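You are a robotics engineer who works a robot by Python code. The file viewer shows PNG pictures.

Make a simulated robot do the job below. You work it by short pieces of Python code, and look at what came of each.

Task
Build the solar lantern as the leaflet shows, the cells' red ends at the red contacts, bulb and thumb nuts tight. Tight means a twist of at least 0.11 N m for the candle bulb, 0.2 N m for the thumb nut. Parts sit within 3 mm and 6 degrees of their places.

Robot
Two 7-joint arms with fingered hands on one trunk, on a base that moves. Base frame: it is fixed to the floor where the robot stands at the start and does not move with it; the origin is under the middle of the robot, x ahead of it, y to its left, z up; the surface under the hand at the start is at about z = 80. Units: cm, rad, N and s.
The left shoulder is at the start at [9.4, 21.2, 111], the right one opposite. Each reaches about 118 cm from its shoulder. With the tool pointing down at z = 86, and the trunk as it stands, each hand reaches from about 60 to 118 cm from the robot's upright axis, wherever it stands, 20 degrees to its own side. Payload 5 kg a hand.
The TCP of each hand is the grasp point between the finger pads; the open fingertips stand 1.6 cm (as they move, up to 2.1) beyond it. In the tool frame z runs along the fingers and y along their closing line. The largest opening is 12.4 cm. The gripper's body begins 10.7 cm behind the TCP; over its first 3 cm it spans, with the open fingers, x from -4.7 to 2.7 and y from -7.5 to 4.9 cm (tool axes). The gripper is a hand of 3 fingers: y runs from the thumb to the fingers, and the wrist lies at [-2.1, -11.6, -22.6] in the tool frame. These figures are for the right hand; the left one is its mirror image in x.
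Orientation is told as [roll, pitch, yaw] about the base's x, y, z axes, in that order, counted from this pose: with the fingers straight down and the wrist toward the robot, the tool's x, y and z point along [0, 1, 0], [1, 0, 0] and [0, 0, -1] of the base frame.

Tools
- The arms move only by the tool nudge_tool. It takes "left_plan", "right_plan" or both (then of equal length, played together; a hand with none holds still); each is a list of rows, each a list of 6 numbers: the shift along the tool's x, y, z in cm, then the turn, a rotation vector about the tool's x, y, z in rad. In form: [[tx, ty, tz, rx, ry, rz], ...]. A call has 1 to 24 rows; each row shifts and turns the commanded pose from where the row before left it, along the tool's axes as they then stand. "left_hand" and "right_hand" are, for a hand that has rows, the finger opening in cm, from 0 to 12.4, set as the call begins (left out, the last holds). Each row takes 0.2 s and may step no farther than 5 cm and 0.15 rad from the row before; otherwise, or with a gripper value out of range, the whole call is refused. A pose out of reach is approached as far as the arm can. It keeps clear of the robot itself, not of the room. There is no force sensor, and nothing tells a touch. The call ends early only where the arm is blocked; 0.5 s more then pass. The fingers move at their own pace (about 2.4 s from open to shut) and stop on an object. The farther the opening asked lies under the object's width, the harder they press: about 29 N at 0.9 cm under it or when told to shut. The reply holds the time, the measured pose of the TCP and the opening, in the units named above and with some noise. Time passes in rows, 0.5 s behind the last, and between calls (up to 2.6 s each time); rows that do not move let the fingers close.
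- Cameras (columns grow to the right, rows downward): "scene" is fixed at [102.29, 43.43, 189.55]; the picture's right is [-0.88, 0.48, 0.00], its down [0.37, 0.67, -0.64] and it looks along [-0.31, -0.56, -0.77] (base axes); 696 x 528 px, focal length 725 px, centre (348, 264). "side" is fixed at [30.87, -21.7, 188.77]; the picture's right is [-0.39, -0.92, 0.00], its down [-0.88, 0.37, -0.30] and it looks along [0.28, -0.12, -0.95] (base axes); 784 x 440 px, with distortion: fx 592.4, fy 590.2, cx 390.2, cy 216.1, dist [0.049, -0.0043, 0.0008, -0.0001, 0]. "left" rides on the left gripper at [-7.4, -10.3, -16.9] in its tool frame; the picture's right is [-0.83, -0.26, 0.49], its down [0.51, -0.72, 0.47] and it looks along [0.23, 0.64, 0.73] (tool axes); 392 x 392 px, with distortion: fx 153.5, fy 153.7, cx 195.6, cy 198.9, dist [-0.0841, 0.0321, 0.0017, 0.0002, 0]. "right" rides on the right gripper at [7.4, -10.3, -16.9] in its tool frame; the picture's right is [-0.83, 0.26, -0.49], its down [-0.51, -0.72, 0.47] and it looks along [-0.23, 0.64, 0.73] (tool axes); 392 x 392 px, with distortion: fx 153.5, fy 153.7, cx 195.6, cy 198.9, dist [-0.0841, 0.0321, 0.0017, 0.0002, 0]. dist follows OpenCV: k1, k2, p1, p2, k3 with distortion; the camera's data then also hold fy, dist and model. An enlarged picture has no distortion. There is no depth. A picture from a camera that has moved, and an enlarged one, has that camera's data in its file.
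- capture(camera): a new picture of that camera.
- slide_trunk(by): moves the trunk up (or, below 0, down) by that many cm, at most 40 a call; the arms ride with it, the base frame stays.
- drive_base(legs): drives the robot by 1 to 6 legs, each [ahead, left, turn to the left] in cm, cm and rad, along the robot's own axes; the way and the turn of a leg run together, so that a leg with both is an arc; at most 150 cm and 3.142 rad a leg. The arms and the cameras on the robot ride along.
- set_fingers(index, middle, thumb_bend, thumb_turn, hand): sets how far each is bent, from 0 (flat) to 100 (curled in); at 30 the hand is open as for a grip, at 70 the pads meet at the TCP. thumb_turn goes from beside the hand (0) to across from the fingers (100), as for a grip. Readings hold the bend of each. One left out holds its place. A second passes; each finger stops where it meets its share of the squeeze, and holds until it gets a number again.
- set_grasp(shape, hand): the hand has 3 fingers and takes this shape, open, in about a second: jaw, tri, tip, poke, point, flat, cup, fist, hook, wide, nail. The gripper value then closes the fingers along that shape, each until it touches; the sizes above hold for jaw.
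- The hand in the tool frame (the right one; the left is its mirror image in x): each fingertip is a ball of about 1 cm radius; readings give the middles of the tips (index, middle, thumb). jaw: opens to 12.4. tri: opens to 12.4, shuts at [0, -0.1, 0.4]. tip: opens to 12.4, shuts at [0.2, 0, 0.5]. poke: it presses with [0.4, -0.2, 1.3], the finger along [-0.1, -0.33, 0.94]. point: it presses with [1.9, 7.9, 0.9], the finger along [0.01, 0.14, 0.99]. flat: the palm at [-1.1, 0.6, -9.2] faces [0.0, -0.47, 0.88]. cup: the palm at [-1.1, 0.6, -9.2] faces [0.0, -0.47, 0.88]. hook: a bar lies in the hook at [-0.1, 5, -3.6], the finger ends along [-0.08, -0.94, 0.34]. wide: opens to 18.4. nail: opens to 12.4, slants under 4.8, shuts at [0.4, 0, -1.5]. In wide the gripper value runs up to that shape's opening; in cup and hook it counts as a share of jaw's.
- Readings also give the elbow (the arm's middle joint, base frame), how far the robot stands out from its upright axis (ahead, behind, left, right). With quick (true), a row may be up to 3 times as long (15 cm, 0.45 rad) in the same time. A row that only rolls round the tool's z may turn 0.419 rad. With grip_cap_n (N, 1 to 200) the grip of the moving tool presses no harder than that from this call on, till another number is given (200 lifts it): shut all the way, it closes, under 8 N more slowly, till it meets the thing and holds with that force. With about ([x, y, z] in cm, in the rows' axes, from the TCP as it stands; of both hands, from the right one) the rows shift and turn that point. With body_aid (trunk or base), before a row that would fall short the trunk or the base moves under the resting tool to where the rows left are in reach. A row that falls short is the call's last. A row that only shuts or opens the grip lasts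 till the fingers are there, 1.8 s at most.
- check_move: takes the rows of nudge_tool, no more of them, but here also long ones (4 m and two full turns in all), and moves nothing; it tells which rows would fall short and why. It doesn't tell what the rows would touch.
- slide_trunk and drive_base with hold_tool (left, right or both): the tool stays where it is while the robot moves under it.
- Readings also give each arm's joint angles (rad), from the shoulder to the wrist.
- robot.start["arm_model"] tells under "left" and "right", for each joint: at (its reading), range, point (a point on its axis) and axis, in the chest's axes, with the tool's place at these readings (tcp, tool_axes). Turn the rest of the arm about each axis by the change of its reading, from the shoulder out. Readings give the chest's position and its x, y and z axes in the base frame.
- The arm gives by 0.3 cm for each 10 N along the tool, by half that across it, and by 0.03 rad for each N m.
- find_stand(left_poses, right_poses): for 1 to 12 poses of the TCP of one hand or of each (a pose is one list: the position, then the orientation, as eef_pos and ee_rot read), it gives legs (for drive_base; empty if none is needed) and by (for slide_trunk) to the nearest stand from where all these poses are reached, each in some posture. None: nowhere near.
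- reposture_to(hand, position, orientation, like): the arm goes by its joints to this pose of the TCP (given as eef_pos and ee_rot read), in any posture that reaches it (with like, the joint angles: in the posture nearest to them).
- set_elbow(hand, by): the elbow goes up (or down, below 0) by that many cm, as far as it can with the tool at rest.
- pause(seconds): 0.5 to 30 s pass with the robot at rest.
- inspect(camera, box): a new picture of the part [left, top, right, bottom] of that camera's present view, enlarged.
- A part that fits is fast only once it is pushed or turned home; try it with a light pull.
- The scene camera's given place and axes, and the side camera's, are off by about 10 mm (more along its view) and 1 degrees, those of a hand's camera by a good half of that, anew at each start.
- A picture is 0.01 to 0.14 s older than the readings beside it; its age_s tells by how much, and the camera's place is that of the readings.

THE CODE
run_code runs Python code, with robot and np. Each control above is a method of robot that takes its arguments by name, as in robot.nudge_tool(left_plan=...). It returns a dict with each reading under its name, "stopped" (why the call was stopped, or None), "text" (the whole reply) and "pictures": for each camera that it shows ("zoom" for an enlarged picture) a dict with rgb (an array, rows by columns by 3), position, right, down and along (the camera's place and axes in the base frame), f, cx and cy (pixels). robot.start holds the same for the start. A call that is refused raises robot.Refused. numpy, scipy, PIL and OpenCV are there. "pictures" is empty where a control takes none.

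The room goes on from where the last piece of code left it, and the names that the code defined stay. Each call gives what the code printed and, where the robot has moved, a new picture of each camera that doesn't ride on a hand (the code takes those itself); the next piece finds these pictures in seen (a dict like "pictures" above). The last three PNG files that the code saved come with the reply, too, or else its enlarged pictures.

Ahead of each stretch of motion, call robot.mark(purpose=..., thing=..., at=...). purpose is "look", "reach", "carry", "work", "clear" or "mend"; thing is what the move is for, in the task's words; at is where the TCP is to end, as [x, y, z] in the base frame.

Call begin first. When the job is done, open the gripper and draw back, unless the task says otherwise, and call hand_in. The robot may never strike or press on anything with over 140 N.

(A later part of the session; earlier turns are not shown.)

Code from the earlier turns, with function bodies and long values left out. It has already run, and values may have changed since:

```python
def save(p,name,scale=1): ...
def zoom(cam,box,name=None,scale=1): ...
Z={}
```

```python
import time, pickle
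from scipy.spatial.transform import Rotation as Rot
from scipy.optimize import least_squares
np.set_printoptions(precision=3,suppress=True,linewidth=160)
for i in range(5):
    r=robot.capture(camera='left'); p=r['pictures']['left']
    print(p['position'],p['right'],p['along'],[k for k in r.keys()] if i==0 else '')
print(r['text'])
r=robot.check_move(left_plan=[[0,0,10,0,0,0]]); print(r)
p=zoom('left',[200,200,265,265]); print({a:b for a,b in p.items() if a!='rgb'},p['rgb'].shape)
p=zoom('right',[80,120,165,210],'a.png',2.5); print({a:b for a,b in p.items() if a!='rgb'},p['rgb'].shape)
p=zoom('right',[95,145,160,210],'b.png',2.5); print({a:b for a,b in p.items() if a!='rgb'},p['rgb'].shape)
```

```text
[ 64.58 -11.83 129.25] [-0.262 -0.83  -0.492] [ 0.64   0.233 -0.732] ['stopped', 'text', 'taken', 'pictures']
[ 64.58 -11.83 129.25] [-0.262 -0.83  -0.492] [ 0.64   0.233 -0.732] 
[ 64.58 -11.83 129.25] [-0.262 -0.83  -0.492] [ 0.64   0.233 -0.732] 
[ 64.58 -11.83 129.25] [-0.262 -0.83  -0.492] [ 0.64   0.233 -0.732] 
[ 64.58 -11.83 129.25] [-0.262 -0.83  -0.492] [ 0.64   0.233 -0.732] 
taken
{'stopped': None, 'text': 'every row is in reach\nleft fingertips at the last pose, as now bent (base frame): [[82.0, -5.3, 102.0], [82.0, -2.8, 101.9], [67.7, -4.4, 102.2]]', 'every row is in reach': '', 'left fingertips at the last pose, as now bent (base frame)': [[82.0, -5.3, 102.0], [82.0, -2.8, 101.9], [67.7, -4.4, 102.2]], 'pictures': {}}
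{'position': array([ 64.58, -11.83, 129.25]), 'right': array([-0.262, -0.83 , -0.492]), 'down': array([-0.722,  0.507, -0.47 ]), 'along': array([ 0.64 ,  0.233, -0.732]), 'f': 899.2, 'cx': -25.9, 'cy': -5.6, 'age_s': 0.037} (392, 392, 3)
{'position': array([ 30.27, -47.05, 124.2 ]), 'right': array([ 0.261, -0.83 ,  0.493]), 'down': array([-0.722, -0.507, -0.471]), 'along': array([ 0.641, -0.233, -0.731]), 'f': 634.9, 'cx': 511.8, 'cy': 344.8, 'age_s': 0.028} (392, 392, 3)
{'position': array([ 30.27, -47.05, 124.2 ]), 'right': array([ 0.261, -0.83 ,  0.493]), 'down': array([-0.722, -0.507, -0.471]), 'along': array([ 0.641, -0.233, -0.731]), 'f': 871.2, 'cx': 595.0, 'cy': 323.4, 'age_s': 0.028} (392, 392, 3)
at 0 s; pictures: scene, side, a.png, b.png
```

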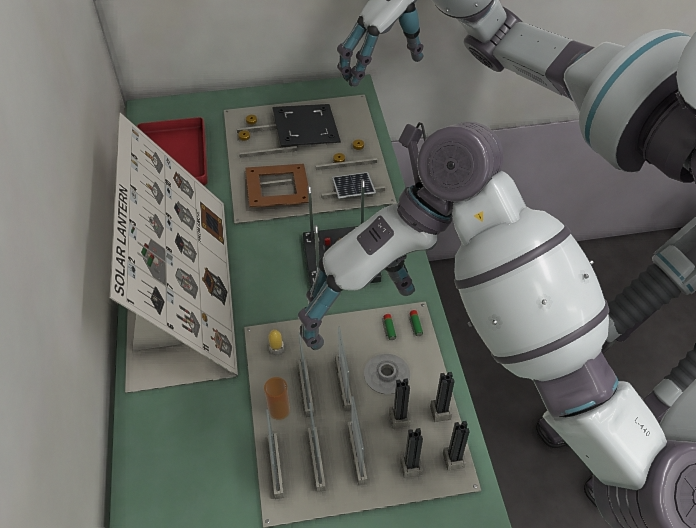

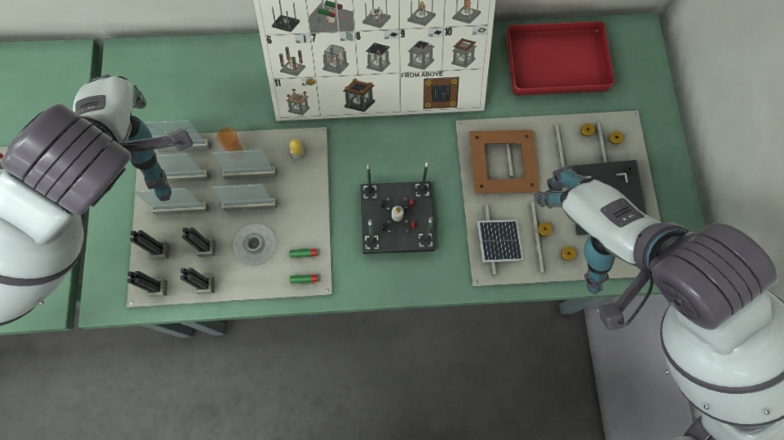

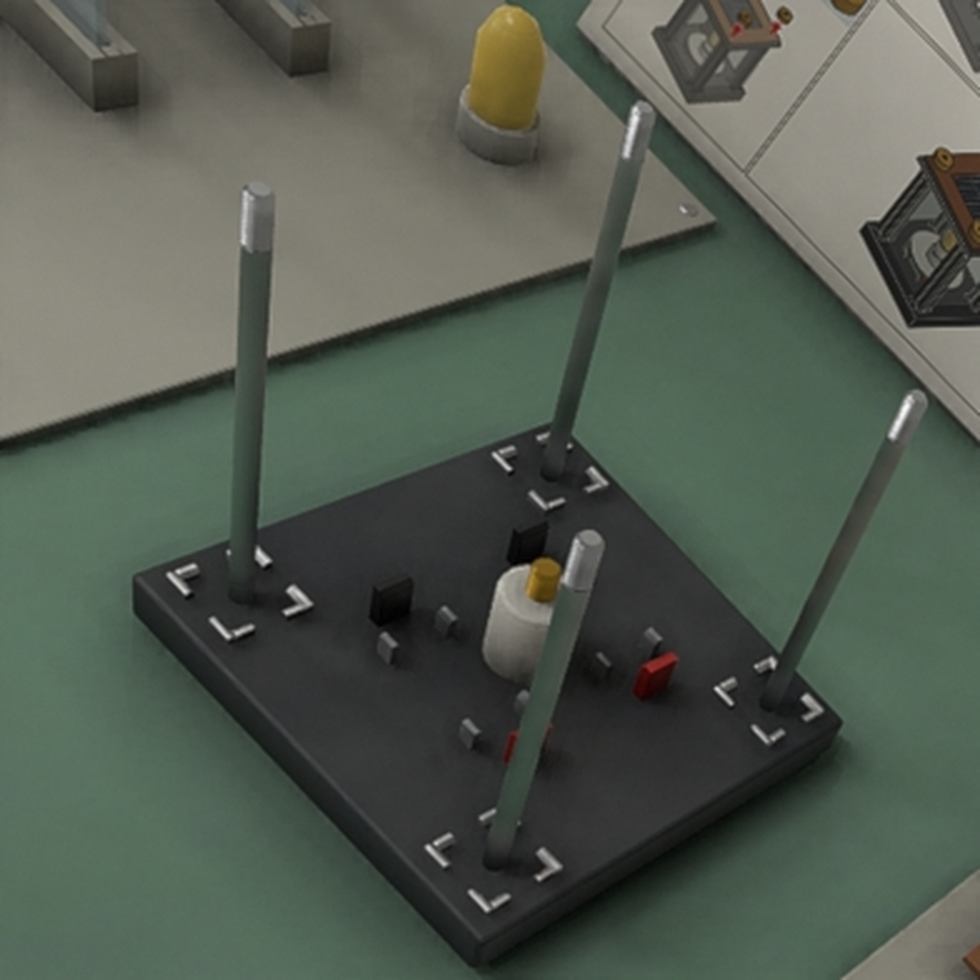

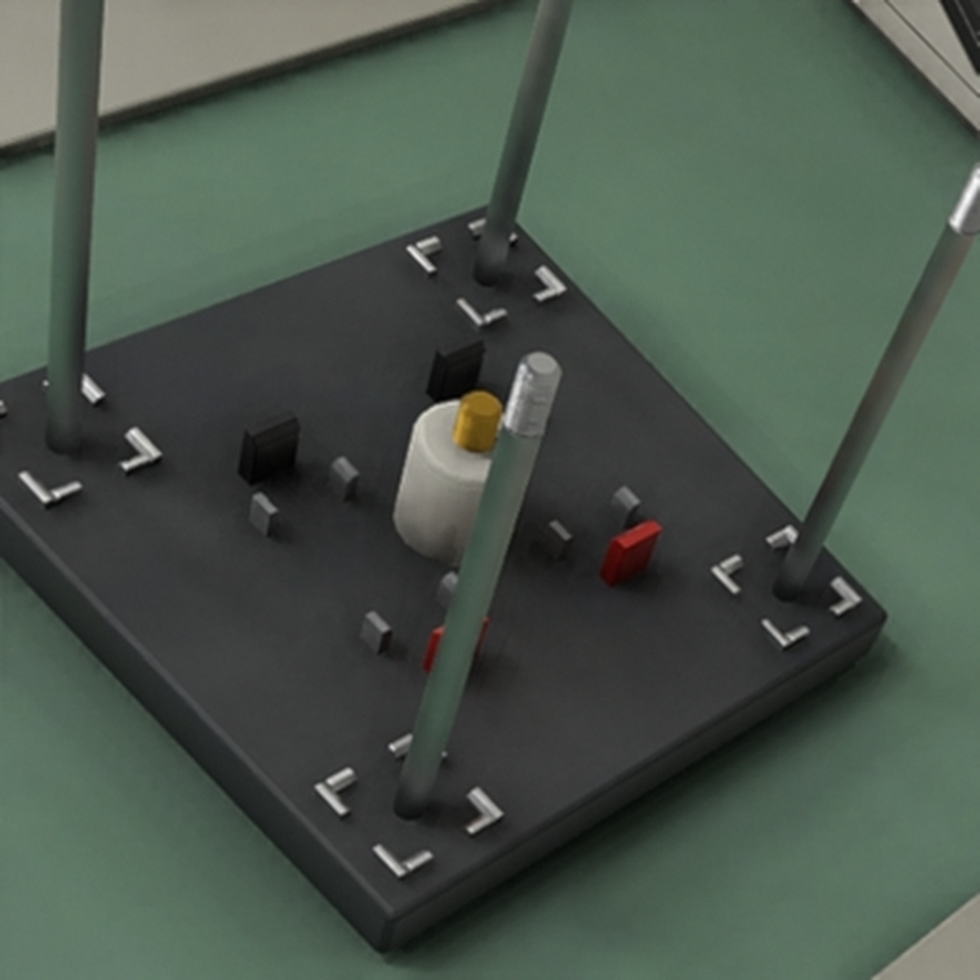

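```python
lib='''
import numpy as np, cv2
from PIL import Image, ImageDraw
from scipy.spatial.transform import Rotation as Rot
from scipy.optimize import least_squares
CAMS=['side','scene','left','right']
def nomR(p):
    R=np.stack([p['right'],p['down'],p['along']],1); U,_,Vt=np.linalg.svd(R); return U@Vt
def campose(p,D):
    R=nomR(p); d=D[p['cam']]
    return np.asarray(p['position'])+R@d[:3], R@Rot.from_rotvec(d[3:6]).as_matrix()
def norm_xy(p,uv):
    uv=np.asarray(uv,float)
    if 'dist' in p:
        K=np.array([[p['f'],0,p['cx']],[0,p['fy'],p['cy']],[0,0,1]])
        return cv2.undistortPointsIter(uv.reshape(-1,1,2),K,np.asarray(p['dist']),None,None,(3,50,1e-9)).reshape(uv.shape)
    return (uv-[p['cx'],p['cy']])/p['f']
def proj(p,X,D):
    c,R=campose(p,D); Y=(np.asarray(X,float)-c)@R; xy=Y[...,:2]/Y[...,2:3]
    if 'dist' in p:
        k1,k2,p1,p2,k3=p['dist']; x,y=xy[...,0],xy[...,1]; r2=x*x+y*y; g=1+k1*r2+k2*r2**2+k3*r2**3
        return np.stack([(x*g+2*p1*x*y+p2*(r2+2*x*x))*p['f']+p['cx'],(y*g+p1*(r2+2*y*y)+2*p2*x*y)*p['fy']+p['cy']],-1)
    return xy*p['f']+[p['cx'],p['cy']]
def ray(p,uv,D):
    c,R=campose(p,D); xy=norm_xy(p,uv); d=R@np.array([xy[0],xy[1],1.]); return c,d/np.linalg.norm(d)
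def tri_rays(rs):
    A=np.zeros((3,3));b=np.zeros(3)
    for c,d in rs:
        M=np.eye(3)-np.outer(d,d);A+=M;b+=M@c
    X=np.linalg.solve(A,b); return X,[round(float(np.linalg.norm(np.cross(X-c,d))),3) for c,d in rs]
'''
open('lib.py','w').write(lib); exec(lib)
D={c:np.zeros(6) for c in CAMS}
def zoom(cam,box,name=None,scale=1):
    r=robot.inspect(camera=cam,box=[int(x) for x in box]); p=r['pictures']['zoom']; p['cam']=cam
    if name: save(p,name,scale)
    return p
def cap(cam):
    p=robot.capture(camera=cam)['pictures'][cam]; p['cam']=cam; return p
for k in Z: Z[k]['cam']=k.split('_')[1]
Z['base_right']=zoom('right',[80,120,165,210])
OBS=[]
def addobs(p,s,**kw):
    for n,uv in kw.items(): OBS.append((n,p,(np.array(uv,float)+0.5)/s-0.5))
addobs(Z['base_side'],1.8,rFL=(463,70),rFR=(911,52),rNL=(479,498),rNR=(939,480),stud=(688,411))
addobs(Z['l2_side'],1.8,pFL=(318,181),pFR=(767,155),pNL=(295,541),pNR=(754,515),LS1=(282,768))
addobs(Z['l3_side'],1.8,LS2=(1225,748),refl=(490,277))
addobs(Z['l4_side'],1.8,LS3=(1121,122),sleeve=(362,169),bulb=(895,212))
addobs(Z['r_side'],1.8,RS4=(277,37),RS1=(353,758),fFL=(355,101),fFR=(580,98),fNL=(376,323),fNR=(605,317),N1=(856,64),N2=(985,101),N3=(664,516),N4=(771,627),oFR=(1040,246),sFL=(357,482),sFR=(538,477),sNL=(382,669),sNR=(565,660))
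addobs(Z['l_scene'],1.8,LS3=(293,47),sleeve=(430,335),bulb=(424,53))
addobs(Z['l2_scene'],1.8,LS2=(639,24),LS1=(902,931),pFR=(541,420),pNR=(763,386),pFL=(604,670),pNL=(836,635),refl=(462,350))
addobs(Z['r_scene'],1.8,RS4=(116,911),RS1=(1243,769),fFR=(222,555),fNR=(559,532),fFL=(248,775),fNL=(600,748),N2=(215,168),N1=(163,285),N3=(857,452),N4=(998,351),oFR=(433,110),rFR=(638,668),rNR=(1031,625),sFR=(805,598),sNR=(1069,563),sFL=(853,751),sNL=(1126,712))
addobs(Z['base_right'],2.5,rNL=(258,189),rFL=(643,107),rNR=(588,539),rFR=(916,397),stud=(544,567),LS3=(688,209))
P={}
for n in sorted(set(o[0] for o in OBS)):
    X,e=tri_rays([ray(p,uv,D) for m,p,uv in OBS if m==n]); P[n]=X; print(n,X,e)
```

```text
LS1 [64.199 13.669 83.921] [0.09, 0.09]
LS2 [ 52.802 -18.823  83.998] [0.005, 0.005]
LS3 [ 82.405 -29.856  81.29 ] [1.342, 0.866, 1.392]
N1 [ 62.569 -76.165  85.253] [0.245, 0.245]
N2 [ 58.97  -80.355  85.301] [0.287, 0.287]
N3 [ 47.922 -59.404  85.501] [0.192, 0.192]
N4 [ 42.222 -61.153  85.643] [0.209, 0.209]
RS1 [ 44.023 -44.017  84.193] [0.147, 0.147]
RS4 [ 73.681 -54.492  83.81 ] [0.103, 0.103]
bulb [ 79.829 -23.203  89.093] [0.012, 0.012]
fFL [ 68.978 -55.685  85.718] [0.13, 0.13]
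fFR [ 65.743 -64.782  84.991] [0.201, 0.201]
fNL [ 59.835 -52.381  85.263] [0.147, 0.147]
fNR [ 56.637 -61.439  84.565] [0.195, 0.195]
oFR [ 52.211 -78.85   85.994] [0.307, 0.307]
pFL [71.094  6.387 94.886] [0.037, 0.037]
pFR [68.378 -1.432 94.821] [0.022, 0.022]
pNL [64.68   8.63  94.839] [0.045, 0.045]
pNR [61.919  0.786 94.838] [0.023, 0.023]
rFL [ 68.007 -32.922  94.344] [0.513, 0.513]
rFR [ 62.916 -42.856  96.697] [1.137, 0.912, 1.182]
rNL [ 58.201 -29.339  94.51 ] [0.71, 0.71]
rNR [ 53.536 -39.414  96.84 ] [1.205, 0.864, 1.231]
refl [65.805 -9.613 85.064] [0.032, 0.032]
sFL [ 53.897 -48.647  85.586] [0.126, 0.126]
sFR [ 51.556 -55.873  84.286] [0.166, 0.166]
sNL [ 46.574 -46.241  85.706] [0.132, 0.132]
sNR [ 44.281 -53.387  84.447] [0.136, 0.136]
sleeve [ 84.588 -12.352  90.911] [0.069, 0.069]
stud [ 61.697 -35.898  83.116] [0.702, 0.702]
at 0 s; pictures: 028_zoom.png
```

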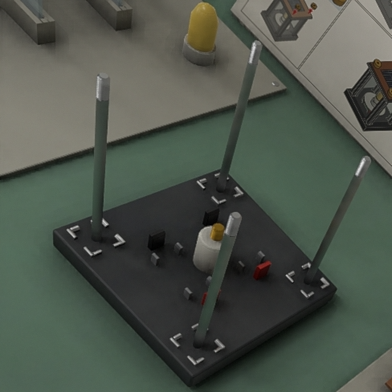

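```python
Z['L0a']=zoom('left',[185,270,285,370]); Z['L0b']=zoom('left',[292,292,392,392]); Z['L0c']=zoom('left',[240,185,340,285])
Z['R0a']=zoom('right',[108,180,218,290]); Z['R0b']=zoom('right',[0,40,110,180]); Z['R0c']=zoom('right',[150,260,240,350])
save(np.concatenate([Z[k]['rgb'] for k in ['L0a','L0b','L0c']],1),'a.png',1.6)
save(np.concatenate([Z[k]['rgb'] for k in ['R0a','R0b','R0c']],1),'b.png',1.6)
```

```text
at 0 s; pictures: a.png, b.png
```

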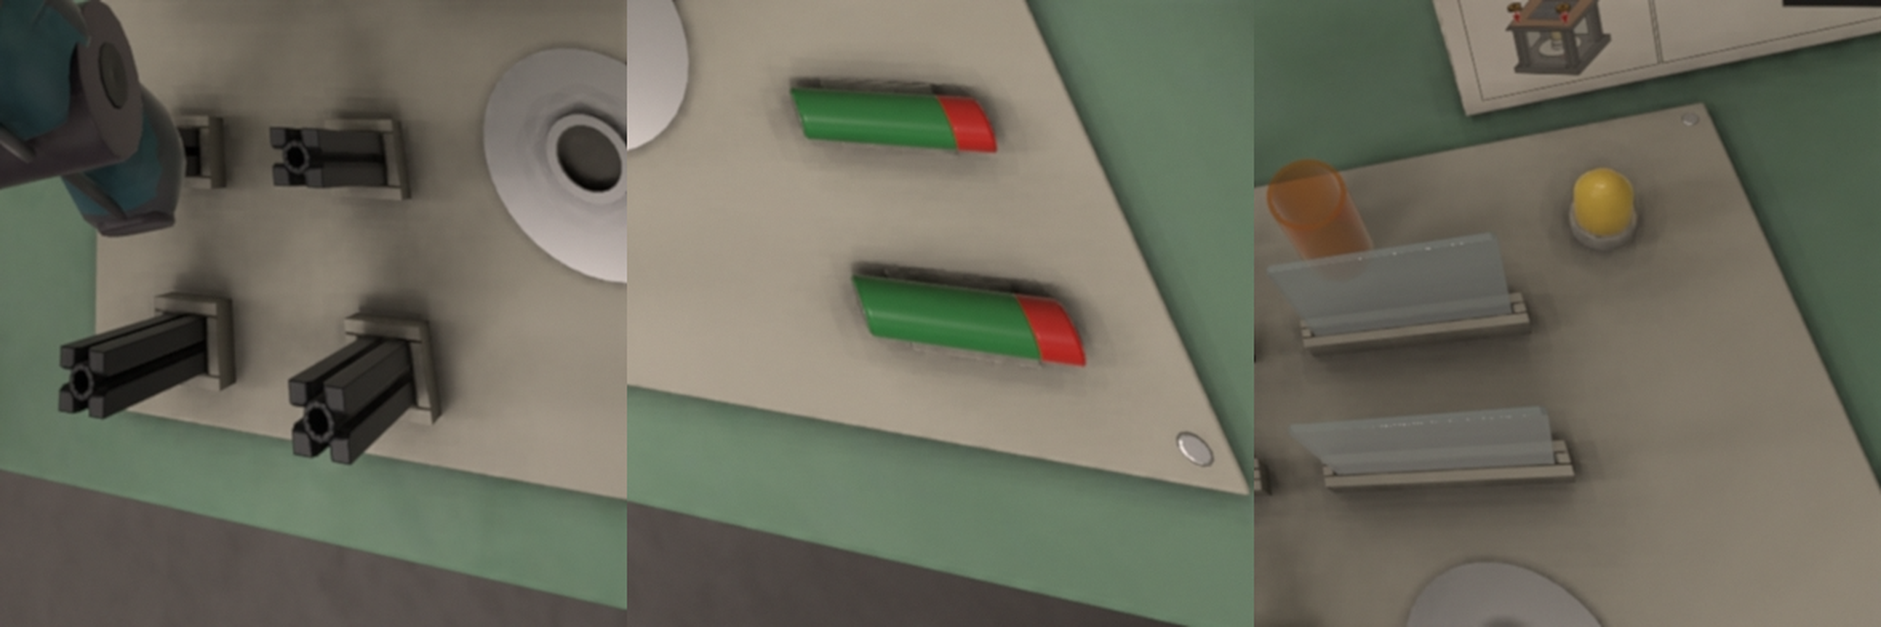

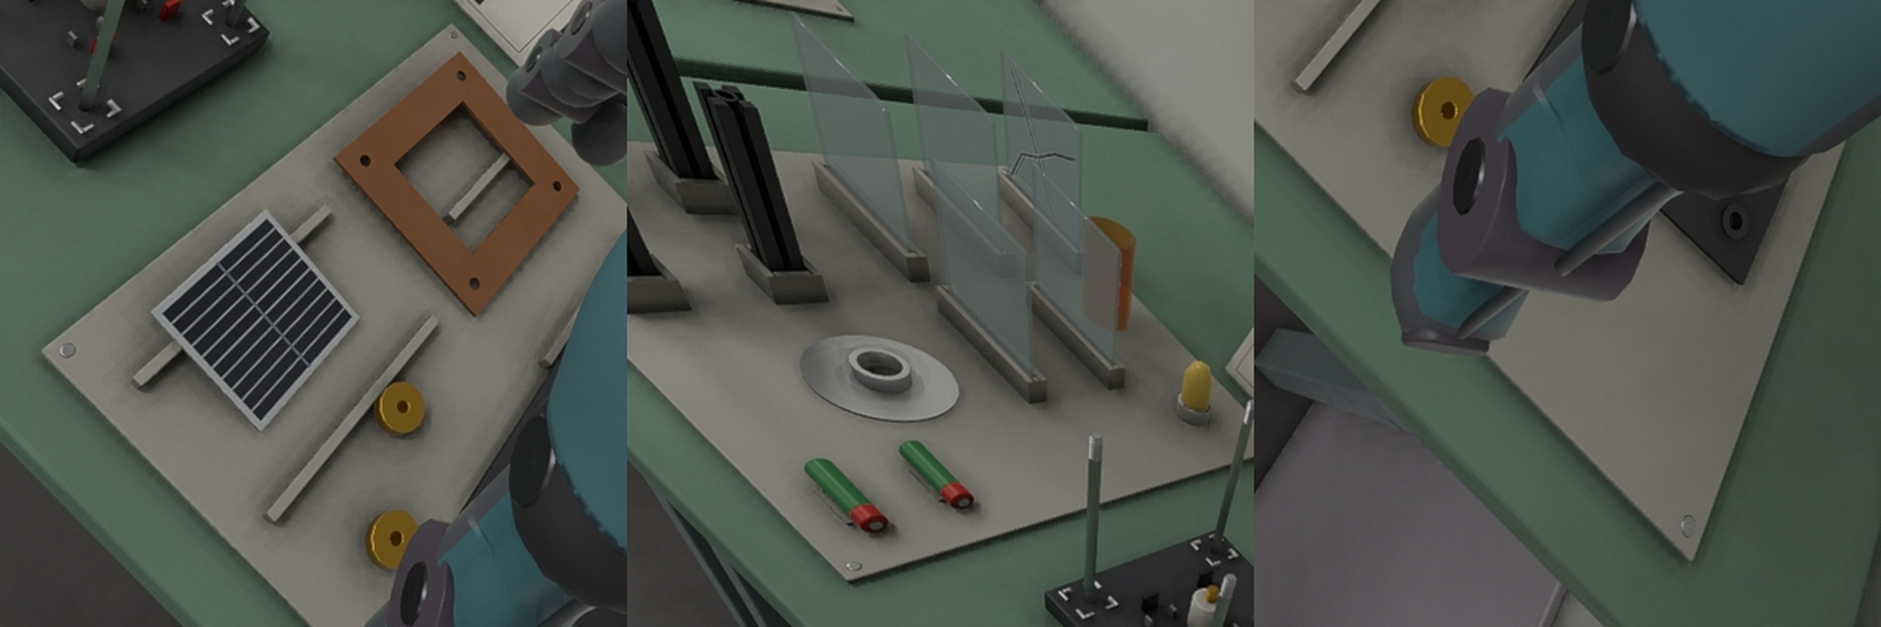

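```python
W=627.2
addobs(Z['L0a'],1.6,pFR=(296,156),pNL=(82,381),pNR=(319,420),refl=(587,156))
addobs(Z['L0b'],1.6,LS2=(1194-W,448))
addobs(Z['L0c'],1.6,LS3=(1690-2*W,119),sleeve=(1306-2*W,194))
addobs(Z['R0a'],1.6,RS1=(67,350),RS4=(454,35),fFL=(461,75),fNL=(365,160),fFR=(557,186),fNR=(474,283),N3=(402,407),N4=(396,538),sFL=(266,209),sNL=(151,312),sFR=(359,318),sNR=(261,431))
addobs(Z['R0b'],1.6,LS2=(853-W,566),refl=(879-W,363),pFR=(724-W,94))
addobs(Z['R0c'],1.6,RS2=(1688-2*W,525),oNR=(1736-2*W,221))
addobs(Z['r_scene'],1.8,RS2=(1025,12),oNR=(742,94))
def bundle(verbose=True):
    global D,P,DP
    names=sorted(n for n in set(o[0] for o in OBS) if sum(o[0]==n for o in OBS)>1)
    for n in names:
        if n not in P: P[n]=tri_rays([ray(p,uv,D) for m,p,uv in OBS if m==n])[0]
    ob=[o for o in OBS if o[0] in names]
    xy=np.array([norm_xy(p,uv) for n,p,uv in ob]); pi=np.array([names.index(o[0]) for o in ob]); ci=np.array([CAMS.index(o[1]['cam']) for o in ob])
    Rn=np.array([nomR(o[1]) for o in ob]); Cn=np.array([o[1]['position'] for o in ob])
    keys=sorted(set((o[1]['cam'],)+tuple(np.round(o[1]['position'],2)) for o in ob if o[1]['cam'] in('left','right')))
    ki=np.array([keys.index((o[1]['cam'],)+tuple(np.round(o[1]['position'],2))) if o[1]['cam'] in('left','right') else len(keys) for o in ob])
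    nk=len(keys)
    groups=[[n for n in names if n[:2] in('LS','RS')],[n for n in names if n[0]=='p' and len(n)==3],[n for n in names if n[0]=='r' and len(n)==3],[n for n in names if n[0]=='N' and len(n)==2]]
    def res(x,raw=False):
        d=x[:24].reshape(4,6); dp=np.vstack([x[24:24+6*nk].reshape(nk,6),np.zeros(6)]); X=x[24+6*nk:].reshape(-1,3)
        dd=d[ci]+dp[ki]
        c=Cn+np.einsum('nij,nj->ni',Rn,dd[:,:3]); R=Rn@Rot.from_rotvec(dd[:,3:]).as_matrix()
        Y=np.einsum('ni,nij->nj',X[pi]-c,R); e=(Y[:,:2]/Y[:,2:]-xy)*Y[:,2:]
        if raw: return e
        out=[e.ravel()/0.04,(d/np.array([[1,1,2,.017,.017,.017]]*2+[[.5,.5,.8,.01,.01,.01]]*2)).ravel(),(dp[:-1]/np.array([.04,.04,.04,.001,.001,.001])).ravel()]
        for g in groups:
            z=np.array([X[names.index(n),2] for n in g]); out.append((z-z.mean())/0.03)
        return np.concatenate(out)
    x0=np.concatenate([np.concatenate([D[c] for c in CAMS]),np.zeros(6*nk),np.concatenate([P[n] for n in names])])
    s=least_squares(res,x0,loss='soft_l1',f_scale=2.0,x_scale='jac')
    x=s.x; D={c:x[6*i:6*i+6] for i,c in enumerate(CAMS)}; DP=dict(zip(keys,x[24:24+6*nk].reshape(nk,6)))
    X=x[24+6*nk:].reshape(-1,3)
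    cov=np.linalg.inv(s.jac.T@s.jac); sd=np.sqrt(np.diag(cov))
    for i,n in enumerate(names): P[n]=X[i]
    e=res(x,True)
    print('rms',np.sqrt((e**2).mean()).round(3),'bad',[(o[0],o[1]['cam'],ee.round(2).tolist()) for o,ee in zip(ob,e) if np.linalg.norm(ee)>0.12])
    for i,c in enumerate(CAMS): print(c,D[c][:3],np.degrees(D[c][3:]),'sd',sd[6*i:6*i+3])
    if verbose:
        for i,n in enumerate(names): print(n,X[i],sd[24+6*nk+3*i:][:3])
bundle()
```

```text
rms 0.013 bad []
side [ 0.169  0.504 -0.798] [-0.342  0.527 -0.119] sd [0.4   0.392 0.821]
scene [ 0.458  0.433 -0.813] [-0.318 -0.092  0.37 ] sd [0.585 0.561 1.207]
left [ 0.321 -0.034 -0.219] [ 0.243  0.442 -0.449] sd [0.411 0.346 0.502]
right [ 0.016 -0.334  0.231] [0.263 0.678 0.056] sd [0.371 0.461 0.506]
LS1 [63.64  14.163 80.599] [0.465 0.592 0.725]
LS2 [ 51.849 -19.303  80.608] [0.407 0.366 0.724]
LS3 [ 82.489 -30.058  80.596] [0.563 0.395 0.725]
N1 [ 61.829 -78.588  81.984] [0.552 0.678 0.714]
N2 [ 58.104 -82.96   81.981] [0.557 0.72  0.714]
N3 [ 46.715 -61.342  81.982] [0.474 0.521 0.714]
N4 [ 40.805 -63.233  81.989] [0.486 0.54  0.714]
RS1 [ 42.719 -45.396  80.602] [0.439 0.41  0.725]
RS2 [ 30.953 -78.82   80.6  ] [0.565 0.697 0.725]
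RS4 [ 73.315 -56.166  80.599] [0.541 0.493 0.725]
bulb [ 79.671 -23.828  86.199] [0.536 0.389 0.678]
fFL [ 68.478 -57.328  82.609] [0.517 0.495 0.708]
fFR [ 65.129 -66.773  81.781] [0.527 0.57  0.716]
fNL [ 59.063 -53.966  81.994] [0.471 0.464 0.713]
fNR [ 55.74  -63.378  81.186] [0.488 0.537 0.721]
oFR [ 51.118 -81.485  82.563] [0.541 0.706 0.713]
oNR [ 41.593 -78.555  81.523] [0.534 0.684 0.723]
pFL [70.732  6.662 92.108] [0.485 0.532 0.628]
pFR [67.938 -1.367 92.096] [0.46  0.466 0.628]
pNL [64.138  8.993 92.091] [0.454 0.546 0.628]
pNR [61.311  0.948 92.095] [0.432 0.477 0.628]
rFL [ 66.159 -33.641  96.262] [0.458 0.366 0.594]
rFR [ 62.68  -43.037  96.251] [0.456 0.395 0.594]
rNL [ 56.786 -30.176  96.259] [0.418 0.353 0.594]
rNR [ 53.301 -39.551  96.249] [0.423 0.375 0.594]
refl [65.296 -9.809 81.885] [0.446 0.414 0.714]
sFL [ 52.951 -50.145  82.244] [0.448 0.436 0.711]
sFR [ 50.506 -57.63   80.839] [0.465 0.491 0.724]
sNL [ 45.371 -47.708  82.209] [0.441 0.422 0.712]
sNR [ 42.976 -55.162  80.826] [0.461 0.475 0.725]
sleeve [ 84.571 -12.675  88.097] [0.57  0.43  0.662]
stud [ 59.706 -36.577  86.29 ] [0.44  0.37  0.681]
at 0 s; pictures: none, as the robot has not moved
```

```python
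def Rz(a): return Rot.from_rotvec([0,0,a]).as_matrix()
def setframe():
    global LC,LA,LR
    r=np.array([P[k] for k in('rFL','rFR','rNL','rNR')]); LC=r.mean(0); LC[2]=0
    a=(r[0]+r[1]-r[2]-r[3]); b=(r[0]+r[2]-r[1]-r[3])
    LA=0.5*(np.arctan2(a[1],a[0])+np.arctan2(b[1],b[0])-np.pi/2); LR=Rz(LA)
    print('LC',LC,'LA',np.degrees(LA),'spacing',np.linalg.norm(a)/2,np.linalg.norm(b)/2,'top',r[:,2].mean())
setframe()
def L(X): return (np.asarray(X,float)-LC)@LR
def Wd(x): return np.asarray(x,float)@LR.T+LC
def px(uv,s): return (np.array(uv,float)+0.5)/s-0.5
def T(*a):
    X,e=tri_rays([ray(p,px(uv,s),D) for p,s,uv in a]); return L(X),e
def onz(p,s,uv,z):
    c,d=ray(p,px(uv,s),D); return L(c+d*(z-c[2])/d[2])
bs,br=Z['base_side'],Z['base_right']
for n,a,b in [('NR',(970,713),(477,940)),('NL',(424,735),(135,577)),('FR',(937,201),(843,718))]:
    print(n,T((bs,1.8,a),(br,2.5,b)))
Z['b2']=zoom('right',[115,157,155,197])
save(Z['b2']['rgb'],'a.png',3)
save(bs['rgb'][160:340,290:480],'b.png',6)
for k in P: print(k,L(P[k]))
```

```text
LC [ 59.732 -36.601   0.   ] LA -20.346198487935368 spacing 9.999407739877087 10.010935500608495 top 96.25539189167407
NR (array([-6.796, -6.698, 82.172]), [0.015, 0.015])
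NL (array([-6.664,  6.73 , 81.844]), [0.029, 0.029])
FR (array([ 6.606, -6.75 , 82.322]), [0.015, 0.015])
LS1 [-13.986  48.956  80.599]
LS2 [-13.405  13.478  80.608]
LS3 [19.062 14.047 80.596]
N1 [ 16.565 -38.638  81.984]
N2 [ 14.592 -44.032  81.981]
N3 [ -3.602 -27.723  81.982]
N4 [ -8.486 -31.551  81.989]
RS1 [-12.893 -14.16   80.602]
RS4 [ 19.539 -13.621  80.599]
bulb [14.254 18.909 86.199]
fFL [ 15.407 -16.392  82.609]
fFR [ 15.551 -26.412  81.781]
fNL [  5.411 -16.514  81.994]
fNR [  5.567 -26.494  81.186]
oFR [  7.53  -45.078  82.563]
pFL [-4.728 44.389 92.108]
pFR [-4.556 35.889 92.096]
pNL [-11.721  44.282  92.091]
pNR [-11.575  35.755  92.095]
rFL [ 4.997  5.01  96.262]
rFR [ 5.002 -5.009 96.251]
rNL [-4.996  5.    96.259]
rNR [-5.003 -5.002 96.249]
refl [-4.098 27.055 81.885]
sFL [ -1.648 -15.056  82.244]
sFR [ -1.338 -22.925  80.839]
sNL [ -9.603 -15.407  82.209]
sNR [ -9.257 -23.229  80.826]
sleeve [14.971 31.07  88.097]
stud [-0.033  0.013 86.29 ]
RS2 [-12.304 -49.591  80.6  ]
oNR [ -2.42  -45.643  81.523]
at 0 s; pictures: a.png, b.png
```

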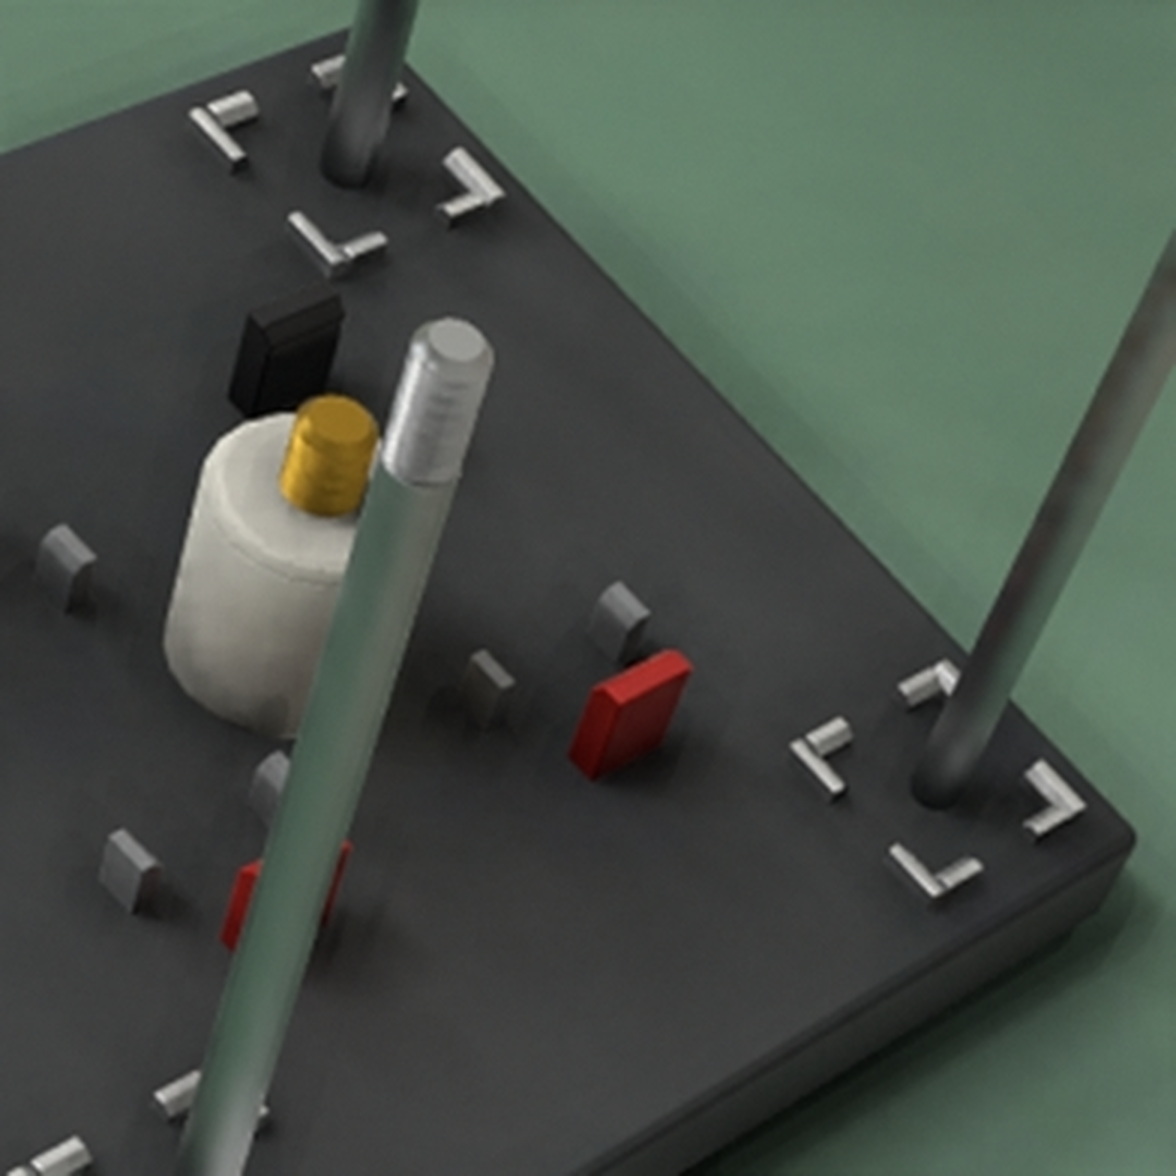

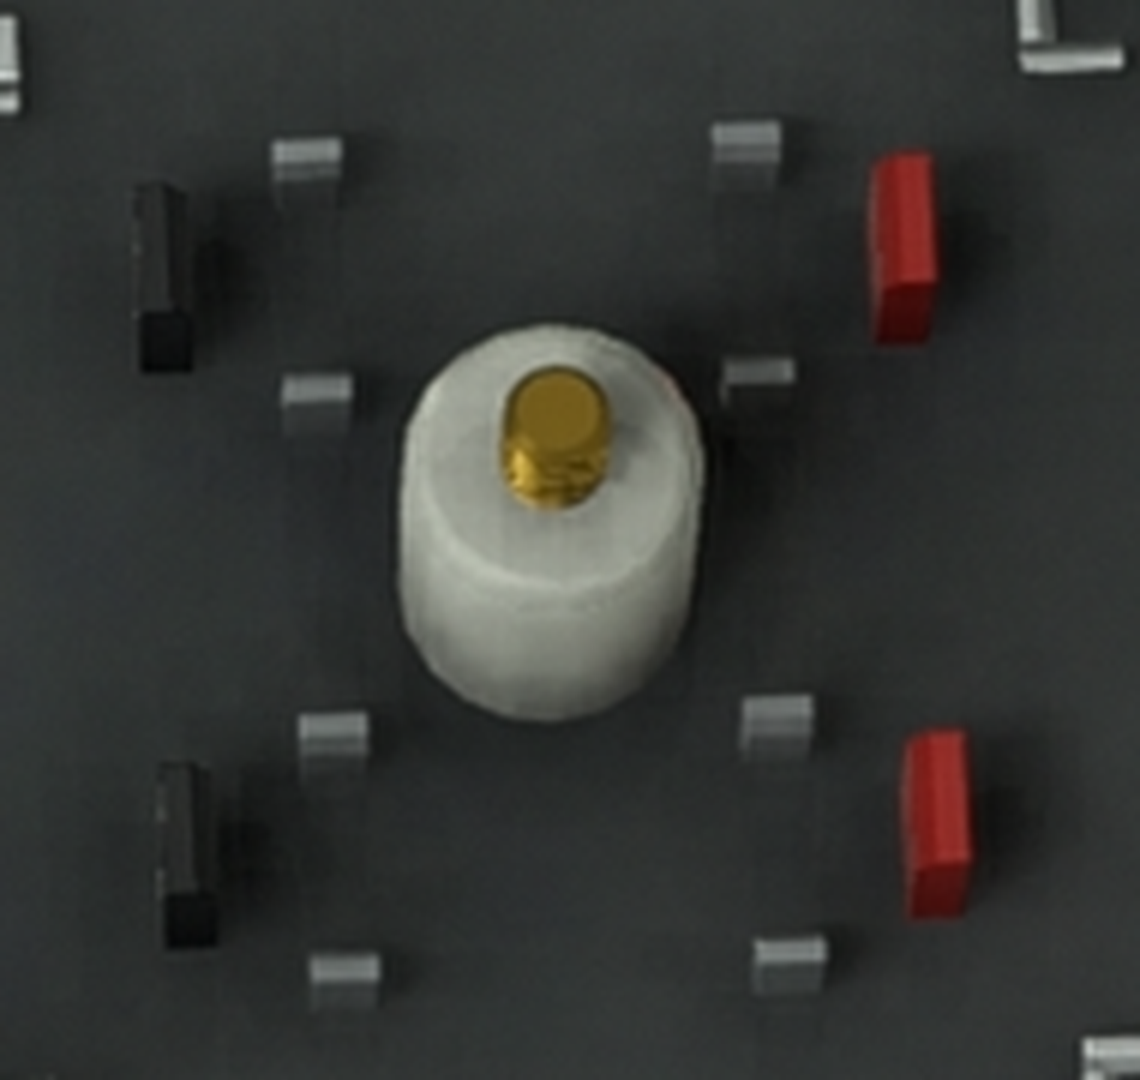

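```python
def crop(p,x0,y0,x1,y1):
    q=dict(p); q['rgb']=p['rgb'][y0:y1,x0:x1]; q['cx']=p['cx']-x0; q['cy']=p['cy']-y0; return q
c=crop(bs,290,160,480,340); b2=Z['b2']
print('red far: top outer far',T((c,6,(932,152)),(b2,3,(691,668))))
print('red far: top outer near',T((c,6,(938,280)),(b2,3,(613,706))))
print('red far: bottom outer near',T((c,6,(931,343)),(b2,3,(592,779))))
print('red far: bottom inner near',T((c,6,(876,345)),(b2,3,(570,757))))
print('black far: bottom inner near',T((c,6,(193,373)),(b2,3,(249,417))))
print('clip NR near top',T((c,6,(789,948)),(b2,3,(135,851))))
print('clip FR far top',T((c,6,(746,130)),(b2,3,(631,602))))
print('clip FR near top',T((c,6,(758,369)),(b2,3,(493,670))))
print('clip NL far top',T((c,6,(334,722)),(b2,3,(73,543))))
for n,uv in dict(bk_in_top=(168,250),bk_out=(136,250),rd_in=(900,220),rd_out=(935,220)).items(): print(n,onz(c,6,uv,83.2))
for uv in [(404,470),(704,460),(555,325),(555,595)]: print('socket',onz(c,6,uv,85.2))
for uv in [(505,412),(610,412)]: print('stud',onz(c,6,uv,86.2))
l3=Z['l3_side']
for uv in [(848,385),(1117,372),(1124,372),(980,343),(982,416),(851,641),(1122,627),(985,598),(987,673)]: print('cell',onz(l3,1.8,uv,81.25))
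for uv in [(291,298),(715,285),(510,90),(495,500)]: print('refl disc',onz(l3,1.8,uv,80.7))
for uv in [(411,280),(571,274),(429,279),(552,275)]: print('refl hub',onz(l3,1.8,uv,81.89))
print('cell end', T((Z['l2_scene'],1.8,(488,189)),(l3,1.8,(849,388))), T((Z['R0b'],1.6,(963-W,503)),(l3,1.8,(1123,372))),T((Z['R0b'],1.6,(876-W,524)),(l3,1.8,(1129,627))))
l4=Z['l4_side']
for uv in [(283,172),(441,166),(296,172),(429,166)]: print('sleeve',onz(l4,1.8,uv,88.1))
print('pane',T((l4,1.8,(645,553)),(Z['l_scene'],1.8,(746,35))),T((l4,1.8,(238,574)),(Z['l_scene'],1.8,(791,256))))
print('pane2',T((l4,1.8,(643,280)),(Z['L0c'],1.6,(1497-2*W,236))),T((l4,1.8,(247,301)),(Z['L0c'],1.6,(1270-2*W,268))))
```

```text
red far: top outer far (array([ 2.739, -3.006, 83.659]), [0.003, 0.003])
red far: top outer near (array([ 1.715, -2.983, 83.643]), [0.022, 0.022])
red far: bottom outer near (array([ 1.723, -3.015, 82.216]), [0.018, 0.018])
red far: bottom inner near (array([ 1.777, -2.614, 82.088]), [0.031, 0.031])
black far: bottom inner near (array([ 1.72 ,  2.552, 82.215]), [0.023, 0.023])
clip NR near top (array([-3.139, -1.663, 82.861]), [0.022, 0.022])
clip FR far top (array([ 3.241, -1.674, 82.903]), [0.019, 0.019])
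clip FR near top (array([ 1.348, -1.665, 82.904]), [0.017, 0.017])
clip NL far top (array([-1.297,  1.632, 82.959]), [0.01, 0.01])
bk_in_top [ 2.354  2.721 83.2  ]
bk_out [ 2.364  2.96  83.2  ]
rd_in [ 2.364 -2.765 83.2  ]
rd_out [ 2.354 -3.027 83.2  ]
socket [-0.075  1.087 85.2  ]
socket [-0.089 -1.108 85.2  ]
socket [ 0.993 -0.069 85.2  ]
socket [-1.075  0.03  85.2  ]
stud [ 0.019  0.362 86.2  ]
stud [-0.012 -0.399 86.2  ]
cell [-6.327 20.412 81.25 ]
cell [-6.289 15.365 81.25 ]
cell [-6.294 15.234 81.25 ]
cell [-5.619 17.936 81.25 ]
cell [-7.031 17.9   81.25 ]
cell [-11.208  20.33   81.25 ]
cell [-11.158  15.311  81.25 ]
cell [-10.503  17.849  81.25 ]
cell [-11.916  17.814  81.25 ]
refl disc [-4.054 31.036 80.7  ]
refl disc [-4.136 23.025 80.7  ]
refl disc [-0.111 26.989 80.7  ]
refl disc [-8.131 27.092 80.7  ]
refl hub [-4.116 28.505 81.89 ]
refl hub [-4.125 25.513 81.89 ]
refl hub [-4.111 28.169 81.89 ]
refl hub [-4.129 25.869 81.89 ]
cell end (array([-6.368, 20.355, 81.357]), [0.048, 0.048]) (array([-6.321, 15.242, 81.354]), [0.002, 0.002]) (array([-11.185,  15.149,  81.524]), [0.033, 0.033])
sleeve [14.971 32.893 88.1  ]
sleeve [14.977 29.22  88.1  ]
sleeve [14.959 32.59  88.1  ]
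sleeve [14.988 29.5   88.1  ]
pane (array([ 3.708, 23.587, 91.715]), [0.079, 0.079]) (array([ 3.489, 32.339, 92.1  ]), [0.025, 0.025])
pane2 (array([10.18 , 23.684, 91.917]), [0.024, 0.024]) (array([ 9.891, 32.318, 92.356]), [0.037, 0.037])
at 0 s; pictures: none, as the robot has not moved
```

```python
lib2='''
R0=np.array([[0,1,0],[1,0,0],[0,0,-1.]]).T
def rpy2R(r): return Rot.from_euler('xyz',r).as_matrix()@R0
def R2rpy(R): return Rot.from_matrix(R@R0.T).as_euler('xyz')
AM=robot.start['arm_model']
def rodr(a,t):
    K=np.array([[0,-a[2],a[1]],[a[2],0,-a[0]],[-a[1],a[0],0]]); return np.eye(3)+np.sin(t)*K+(1-np.cos(t))*K@K
AMn={h:dict(at=np.array(m['at']),rng=np.array(m['range']),pt=np.array(m['point']),ax=np.array(m['axis'])/np.linalg.norm(m['axis'],axis=1)[:,None],tcp=np.array(m['tcp']),R=np.array(m['tool_axes']).T) for h,m in AM.items()}
def fk(h,q):
    m=AMn[h]; R=np.eye(3); t=np.zeros(3); pts=[];axs=[]
    for i in range(7):
        pts.append(R@m['pt'][i]+t); axs.append(R@m['ax'][i])
        Ri=rodr(m['ax'][i],q[i]-m['at'][i]); t=R@(m['pt'][i]-Ri@m['pt'][i])+t; R=R@Ri
    return R@m['tcp']+t,R@m['R'],np.array(pts),np.array(axs)
def ik(h,p,R,q0,it=60,margin=0.03):
    m=AMn[h]; q=np.array(q0,float); lo=m['rng'][:,0]+margin; hi=m['rng'][:,1]-margin; q=np.clip(q,lo,hi)
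    for k in range(it):
        x,Rq,pts,axs=fk(h,q); e=np.concatenate([p-x,30*Rot.from_matrix(R@Rq.T).as_rotvec()])
        if np.linalg.norm(e)<0.02: return q,True
        J=np.vstack([np.cross(axs,x-pts).T,30*axs.T]); act=np.ones(7)
        for _ in range(3):
            Ja=J*act; dq=Ja.T@np.linalg.solve(Ja@Ja.T+1.0*np.eye(6),e)
            bad=((q<=lo+1e-6)&(dq<0))|((q>=hi-1e-6)&(dq>0))
            if not bad.any(): break
            act[bad]=0
        s=np.abs(dq).max(); dq*=min(1,0.3/max(s,1e-9)); q=np.clip(q+dq,lo,hi)
    return q,False
'''
open('lib2.py','w').write(lib2); exec(lib2)
sc=cap('scene'); sd=cap('side')
for uv in [(430,260),(640,232)]: print('wall floor line',onz(sc,1,uv,0))
for uv in [(127,99),(369,74),(507,527),(108,527)]: print('table',onz(sc,1,uv,80.2))
print('leaflet top',T((sc,1,(120,114)),(cap('right'),2,(1297-784,273))),T((sc,1,(111,298)),(cap('right'),2,(1138-784,114))),T((sc,1,(237,375)),(sd,1,(277,120))))
print('robot',L([0,0,0]),'side',L(sd['position']),'scene',L(sc['position']))
S=robot.start
CP=np.array(S['chest position']); CR=np.array(S['chest axes']).T
def yawscan(h,Xl,CP,CR,q0):
    p=CR.T@(Wd(Xl)-CP); out=[]
    best=None
    for y0 in [0,-30,30,-60,60]:
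        q,ok=ik(h,p,CR.T@Rz(LA+np.radians(y0))@R0,q0,150)
        if ok: best=(y0,q);break
    if best is None: return None
    for sg in(-1,1):
        q=best[1]; y=best[0]
        while abs(y)<270:
            q2,ok=ik(h,p,CR.T@Rz(LA+np.radians(y+sg*10))@R0,q,40)
            if not ok: break
            q=q2;y+=sg*10
        out.append(y)
    return out
pts=dict(cell=(-11,18,82),post=(-11.7,44,91),postup=(-4.6,36,107),pane=(10,40,103),bulb=(14,19,84),lan=(0,0,84),lanmid=(0,0,96),lanup=(0,0,108),nut=(15,-44,82),panel=(-5,-19,82))
t=time.time()
for h in('left','right'):
    print(h,{k:yawscan(h,v,CP,CR,AMn[h]['at']) for k,v in pts.items()})
print(time.time()-t)
```

```text
wall floor line [-38.519 -61.571   0.   ]
wall floor line [-114.125  -62.731    0.   ]
table [ 43.872 -58.071  80.2  ]
table [-15.589 -58.734  80.2  ]
table [-17.19   55.756  80.2  ]
table [42.358 46.627 80.2  ]
leaflet top (array([ 37.298, -18.401, 106.502]), [0.128, 0.128]) (array([ 36.577,  23.702, 106.588]), [0.109, 0.109]) (array([21.682, 23.203, 80.465]), [0.057, 0.057])
robot [-68.731  13.55    0.   ] side [-32.242   3.937 188.77 ] scene [ 12.077  89.835 189.55 ]
left {'cell': [-240, 80], 'post': [-220, 120], 'postup': [-210, 130], 'pane': [-140, 140], 'bulb': [-130, 110], 'lan': [-160, 60], 'lanmid': [-150, 60], 'lanup': [-140, 60], 'nut': None, 'panel': [-90, -30]}
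right {'cell': [-50, -10], 'post': None, 'postup': [20, 130], 'pane': [40, 80], 'bulb': [-70, 170], 'lan': [-90, 240], 'lanmid': [-100, 230], 'lanup': [-110, 220], 'nut': [-170, 150], 'panel': [-100, 220]}
2.385023355484009
at 0 s; pictures: none, as the robot has not moved
```

```python
lib3='''
S=robot.start
def meas(h,r=None):
    r=r or S
    return np.array(r[h+'_eef_pos'],float),rpy2R(r[h+'_ee_rot'])
CMD={h:meas(h) for h in('left','right')}
PSI={'left':20.,'right':20.}
def s2pose(s):
    return Wd(s[:3]),LR@Rot.from_rotvec(np.radians([s[4],s[5],0])).as_matrix()@Rz(np.radians(s[3]))@R0
def pose2s(p,R,near=0):
    M=LR.T@R@R0.T; z=M[:,2]; ax=np.cross([0,0,1],z); n=np.linalg.norm(ax)
    tv=ax/n*np.arctan2(n,z[2]) if n>1e-9 else np.zeros(3)
    Tw=Rot.from_rotvec(tv).as_matrix().T@M; psi=np.degrees(np.arctan2(Tw[1,0],Tw[0,0])); psi=near+(psi-near+180)%360-180
    return np.array([*L(p),psi,*np.degrees(tv[:2])])
def cur(h): return pose2s(*CMD[h],PSI[h])
def ms(h): return pose2s(*meas(h),PSI[h])
def full(w):
    w=list(w); return np.array(w+[0]*(6-len(w)),float)
def traj(h,wps,v=4.0,w=0.13,sm=2.0,s0=None):
    ss=[cur(h) if s0 is None else s0]+[full(x) for x in wps]; vs=v if np.ndim(v) else [v]*len(wps)
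    Ts=[0]
    for a,b,vv in zip(ss[:-1],ss[1:],vs):
        ang=np.radians(np.linalg.norm((b-a)[3:])); Ts.append(Ts[-1]+max(np.linalg.norm((b-a)[:3])/vv,ang/w,1e-3))
    Ts=np.array(Ts); ss=np.array(ss); n=int(np.ceil(Ts[-1]+sm-1e-6)); k=(Ts[-1]+sm)/n; out=[]
    for i in range(1,n+1):
        t=i*k-np.linspace(0,sm,21); out.append([np.interp(t,Ts,ss[:,j]).mean() for j in range(6)])
    out[-1]=ss[-1]
    return np.array(out)
def rows_of(h,states,start=None):
    p,R=start or CMD[h]; rows=[]
    for s in states:
        p2,R2=s2pose(s); rows.append([*(R.T@(p2-p)),*Rot.from_matrix(R.T@R2).as_rotvec()]); p,R=p2,R2
    return [[round(float(x),5) for x in r] for r in rows]
def report(h):
    m=ms(h); print(h,'t',S.get('time_s'),'at',m.round(2),'err',(m-cur(h)).round(2),'w',S[h+'_width'],'bend',S[h+'_bend'],'stop',S['stopped'])
def upd(r):
    global S
    S=r; return r
def play(h,states,hand=None,cap=None,quiet=False,**kw):
    for i in range(0,len(states),24):
        st=states[i:i+24]; a={h+'_plan':rows_of(h,st)}
        if hand is not None and i==0: a[h+'_hand']=float(hand)
        if cap is not None and i==0: a['grip_cap_n']=cap
        r=upd(robot.nudge_tool(**a,**kw)); CMD[h]=s2pose(st[-1]); PSI[h]=st[-1][3]
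        if r['stopped']:
            print('STOPPED',r['text']); report(h); CMD[h]=meas(h); raise RuntimeError('stopped')
    if not quiet: report(h)
    return r
def go(h,wps,hand=None,cap=None,v=4.0,w=0.13,sm=2.0,quiet=False): return play(h,traj(h,wps,v,w,sm),hand,cap,quiet)
def grip(h,hand,cap=None,n=1,quiet=False): return play(h,[cur(h)]*n,hand,cap,quiet)
def check(h,wps,**kw):
    st=traj(h,wps,**kw); n=len(st)
    if n>24: st=st[np.linspace(0,n-1,24).round().astype(int)]
    print(n,'rows:',robot.check_move(**{h+'_plan':rows_of(h,st)})['text'].split('\\n'+h+' fingertips')[0])
def mark(purpose,thing,at): robot.mark(purpose=purpose,thing=thing,at=[round(float(x),1) for x in Wd(np.array(at[:3],float))])
def tips(h):
    p,R=meas(h); return L(np.array(S[h+'_fingertips'])@R.T+p)
SIZE=dict(side=(784,440),scene=(696,528),left=(392,392),right=(392,392))
def look(cam,xl,half=None):
    """zoom about an L-frame point; half = half width in cm"""
    p=cap(cam); X=Wd(xl); uv=proj(p,X,D); Wc,Hc=SIZE[cam]; c,R=campose(p,D); d=(X-c)@R[:,2]
    hw=Wc/12 if half is None else max(half*p['f']/d,Wc/12); hh=hw*Hc/Wc
    if cam=='side' and half is not None: hh=max(half*p['f']/d,Hc/12); hw=hh*Wc/Hc
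    x0,y0,x1,y1=max(0,uv[0]-hw),max(0,uv[1]-hh),min(Wc,uv[0]+hw),min(Hc,uv[1]+hh)
    return zoom(cam,[round(x0),round(y0),round(x1),round(y1)])
def view(p,xl,half,size=600):
    """square virtual picture (pinhole) cut from p about an L point"""
    X=Wd(xl); uv=proj(p,X,D); c,R=campose(p,D); d=(X-c)@R[:,2]; s=size/(2*half*p['f']/d)
    M=np.array([[s,0,size/2-s*uv[0]],[0,s,size/2-s*uv[1]]]); q=dict(p)
    q['rgb']=cv2.warpAffine(np.ascontiguousarray(p['rgb']),M,(size,size),flags=cv2.INTER_CUBIC); q['f']=p['f']*s; q['cx']=s*p['cx']+M[0,2]; q['cy']=s*p['cy']+M[1,2]; return q
def lv(cam,xl,half,size=600): return view(look(cam,xl,half),xl,half,size)
def draw(p,polys,col=(255,0,255),img=None,gamma=1.0):
    im=img if img is not None else np.ascontiguousarray((255*(p['rgb']/255.)**gamma).astype(np.uint8))
    for pl in polys:
        pl=np.atleast_2d(np.array(pl,float)); uv=proj(p,Wd(pl),D)
        if len(pl)==1: cv2.drawMarker(im,tuple(np.round(uv[0]).astype(int).tolist()),col,cv2.MARKER_CROSS,7,1)
        else: cv2.polylines(im,[np.round(uv*16).astype(np.int32)],False,col,1,cv2.LINE_AA,4)
    return im
def circ(c,r,ax=(0,0,1),n=40):
    ax=np.array(ax,float); ax/=np.linalg.norm(ax); u=np.cross(ax,[1,0,0] if abs(ax[0])<.9 else [0,1,0]); u/=np.linalg.norm(u); v=np.cross(ax,u); t=np.linspace(0,2*np.pi,n+1)
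    return np.array(c)+r*(np.outer(np.cos(t),u)+np.outer(np.sin(t),v))
def ball(p,c,r): return circ(c,r,L(campose(p,D)[0])-np.array(c))
def row(ims,name='a.png'):
    save(np.concatenate([i['rgb'] if isinstance(i,dict) else i for i in ims],1),name)
'''
open('lib3.py','w').write(lib3); exec(lib3)
print(cur('left'),cur('right'))
check('left',[(-4,26,106,-40),(-6.3,17.85,92,-89.5)])
check('left',[(-4,26,106,-40),(-6.3,17.85,92,-89.5),(-6.3,17.85,82.3,-89.5),(-6.3,17.85,100,-89.5),(2.27,0,100,-90,0,-12),(2.27,0,85,-90,0,-12)])
```

```text
[  2.894  35.449 112.34   20.403  -0.054  -0.02 ] [-11.778 -23.35  107.37   20.346   0.      0.   ]
17 rows: every row is in reach
33 rows: every row is in reach
at 0 s; pictures: scene, side
```

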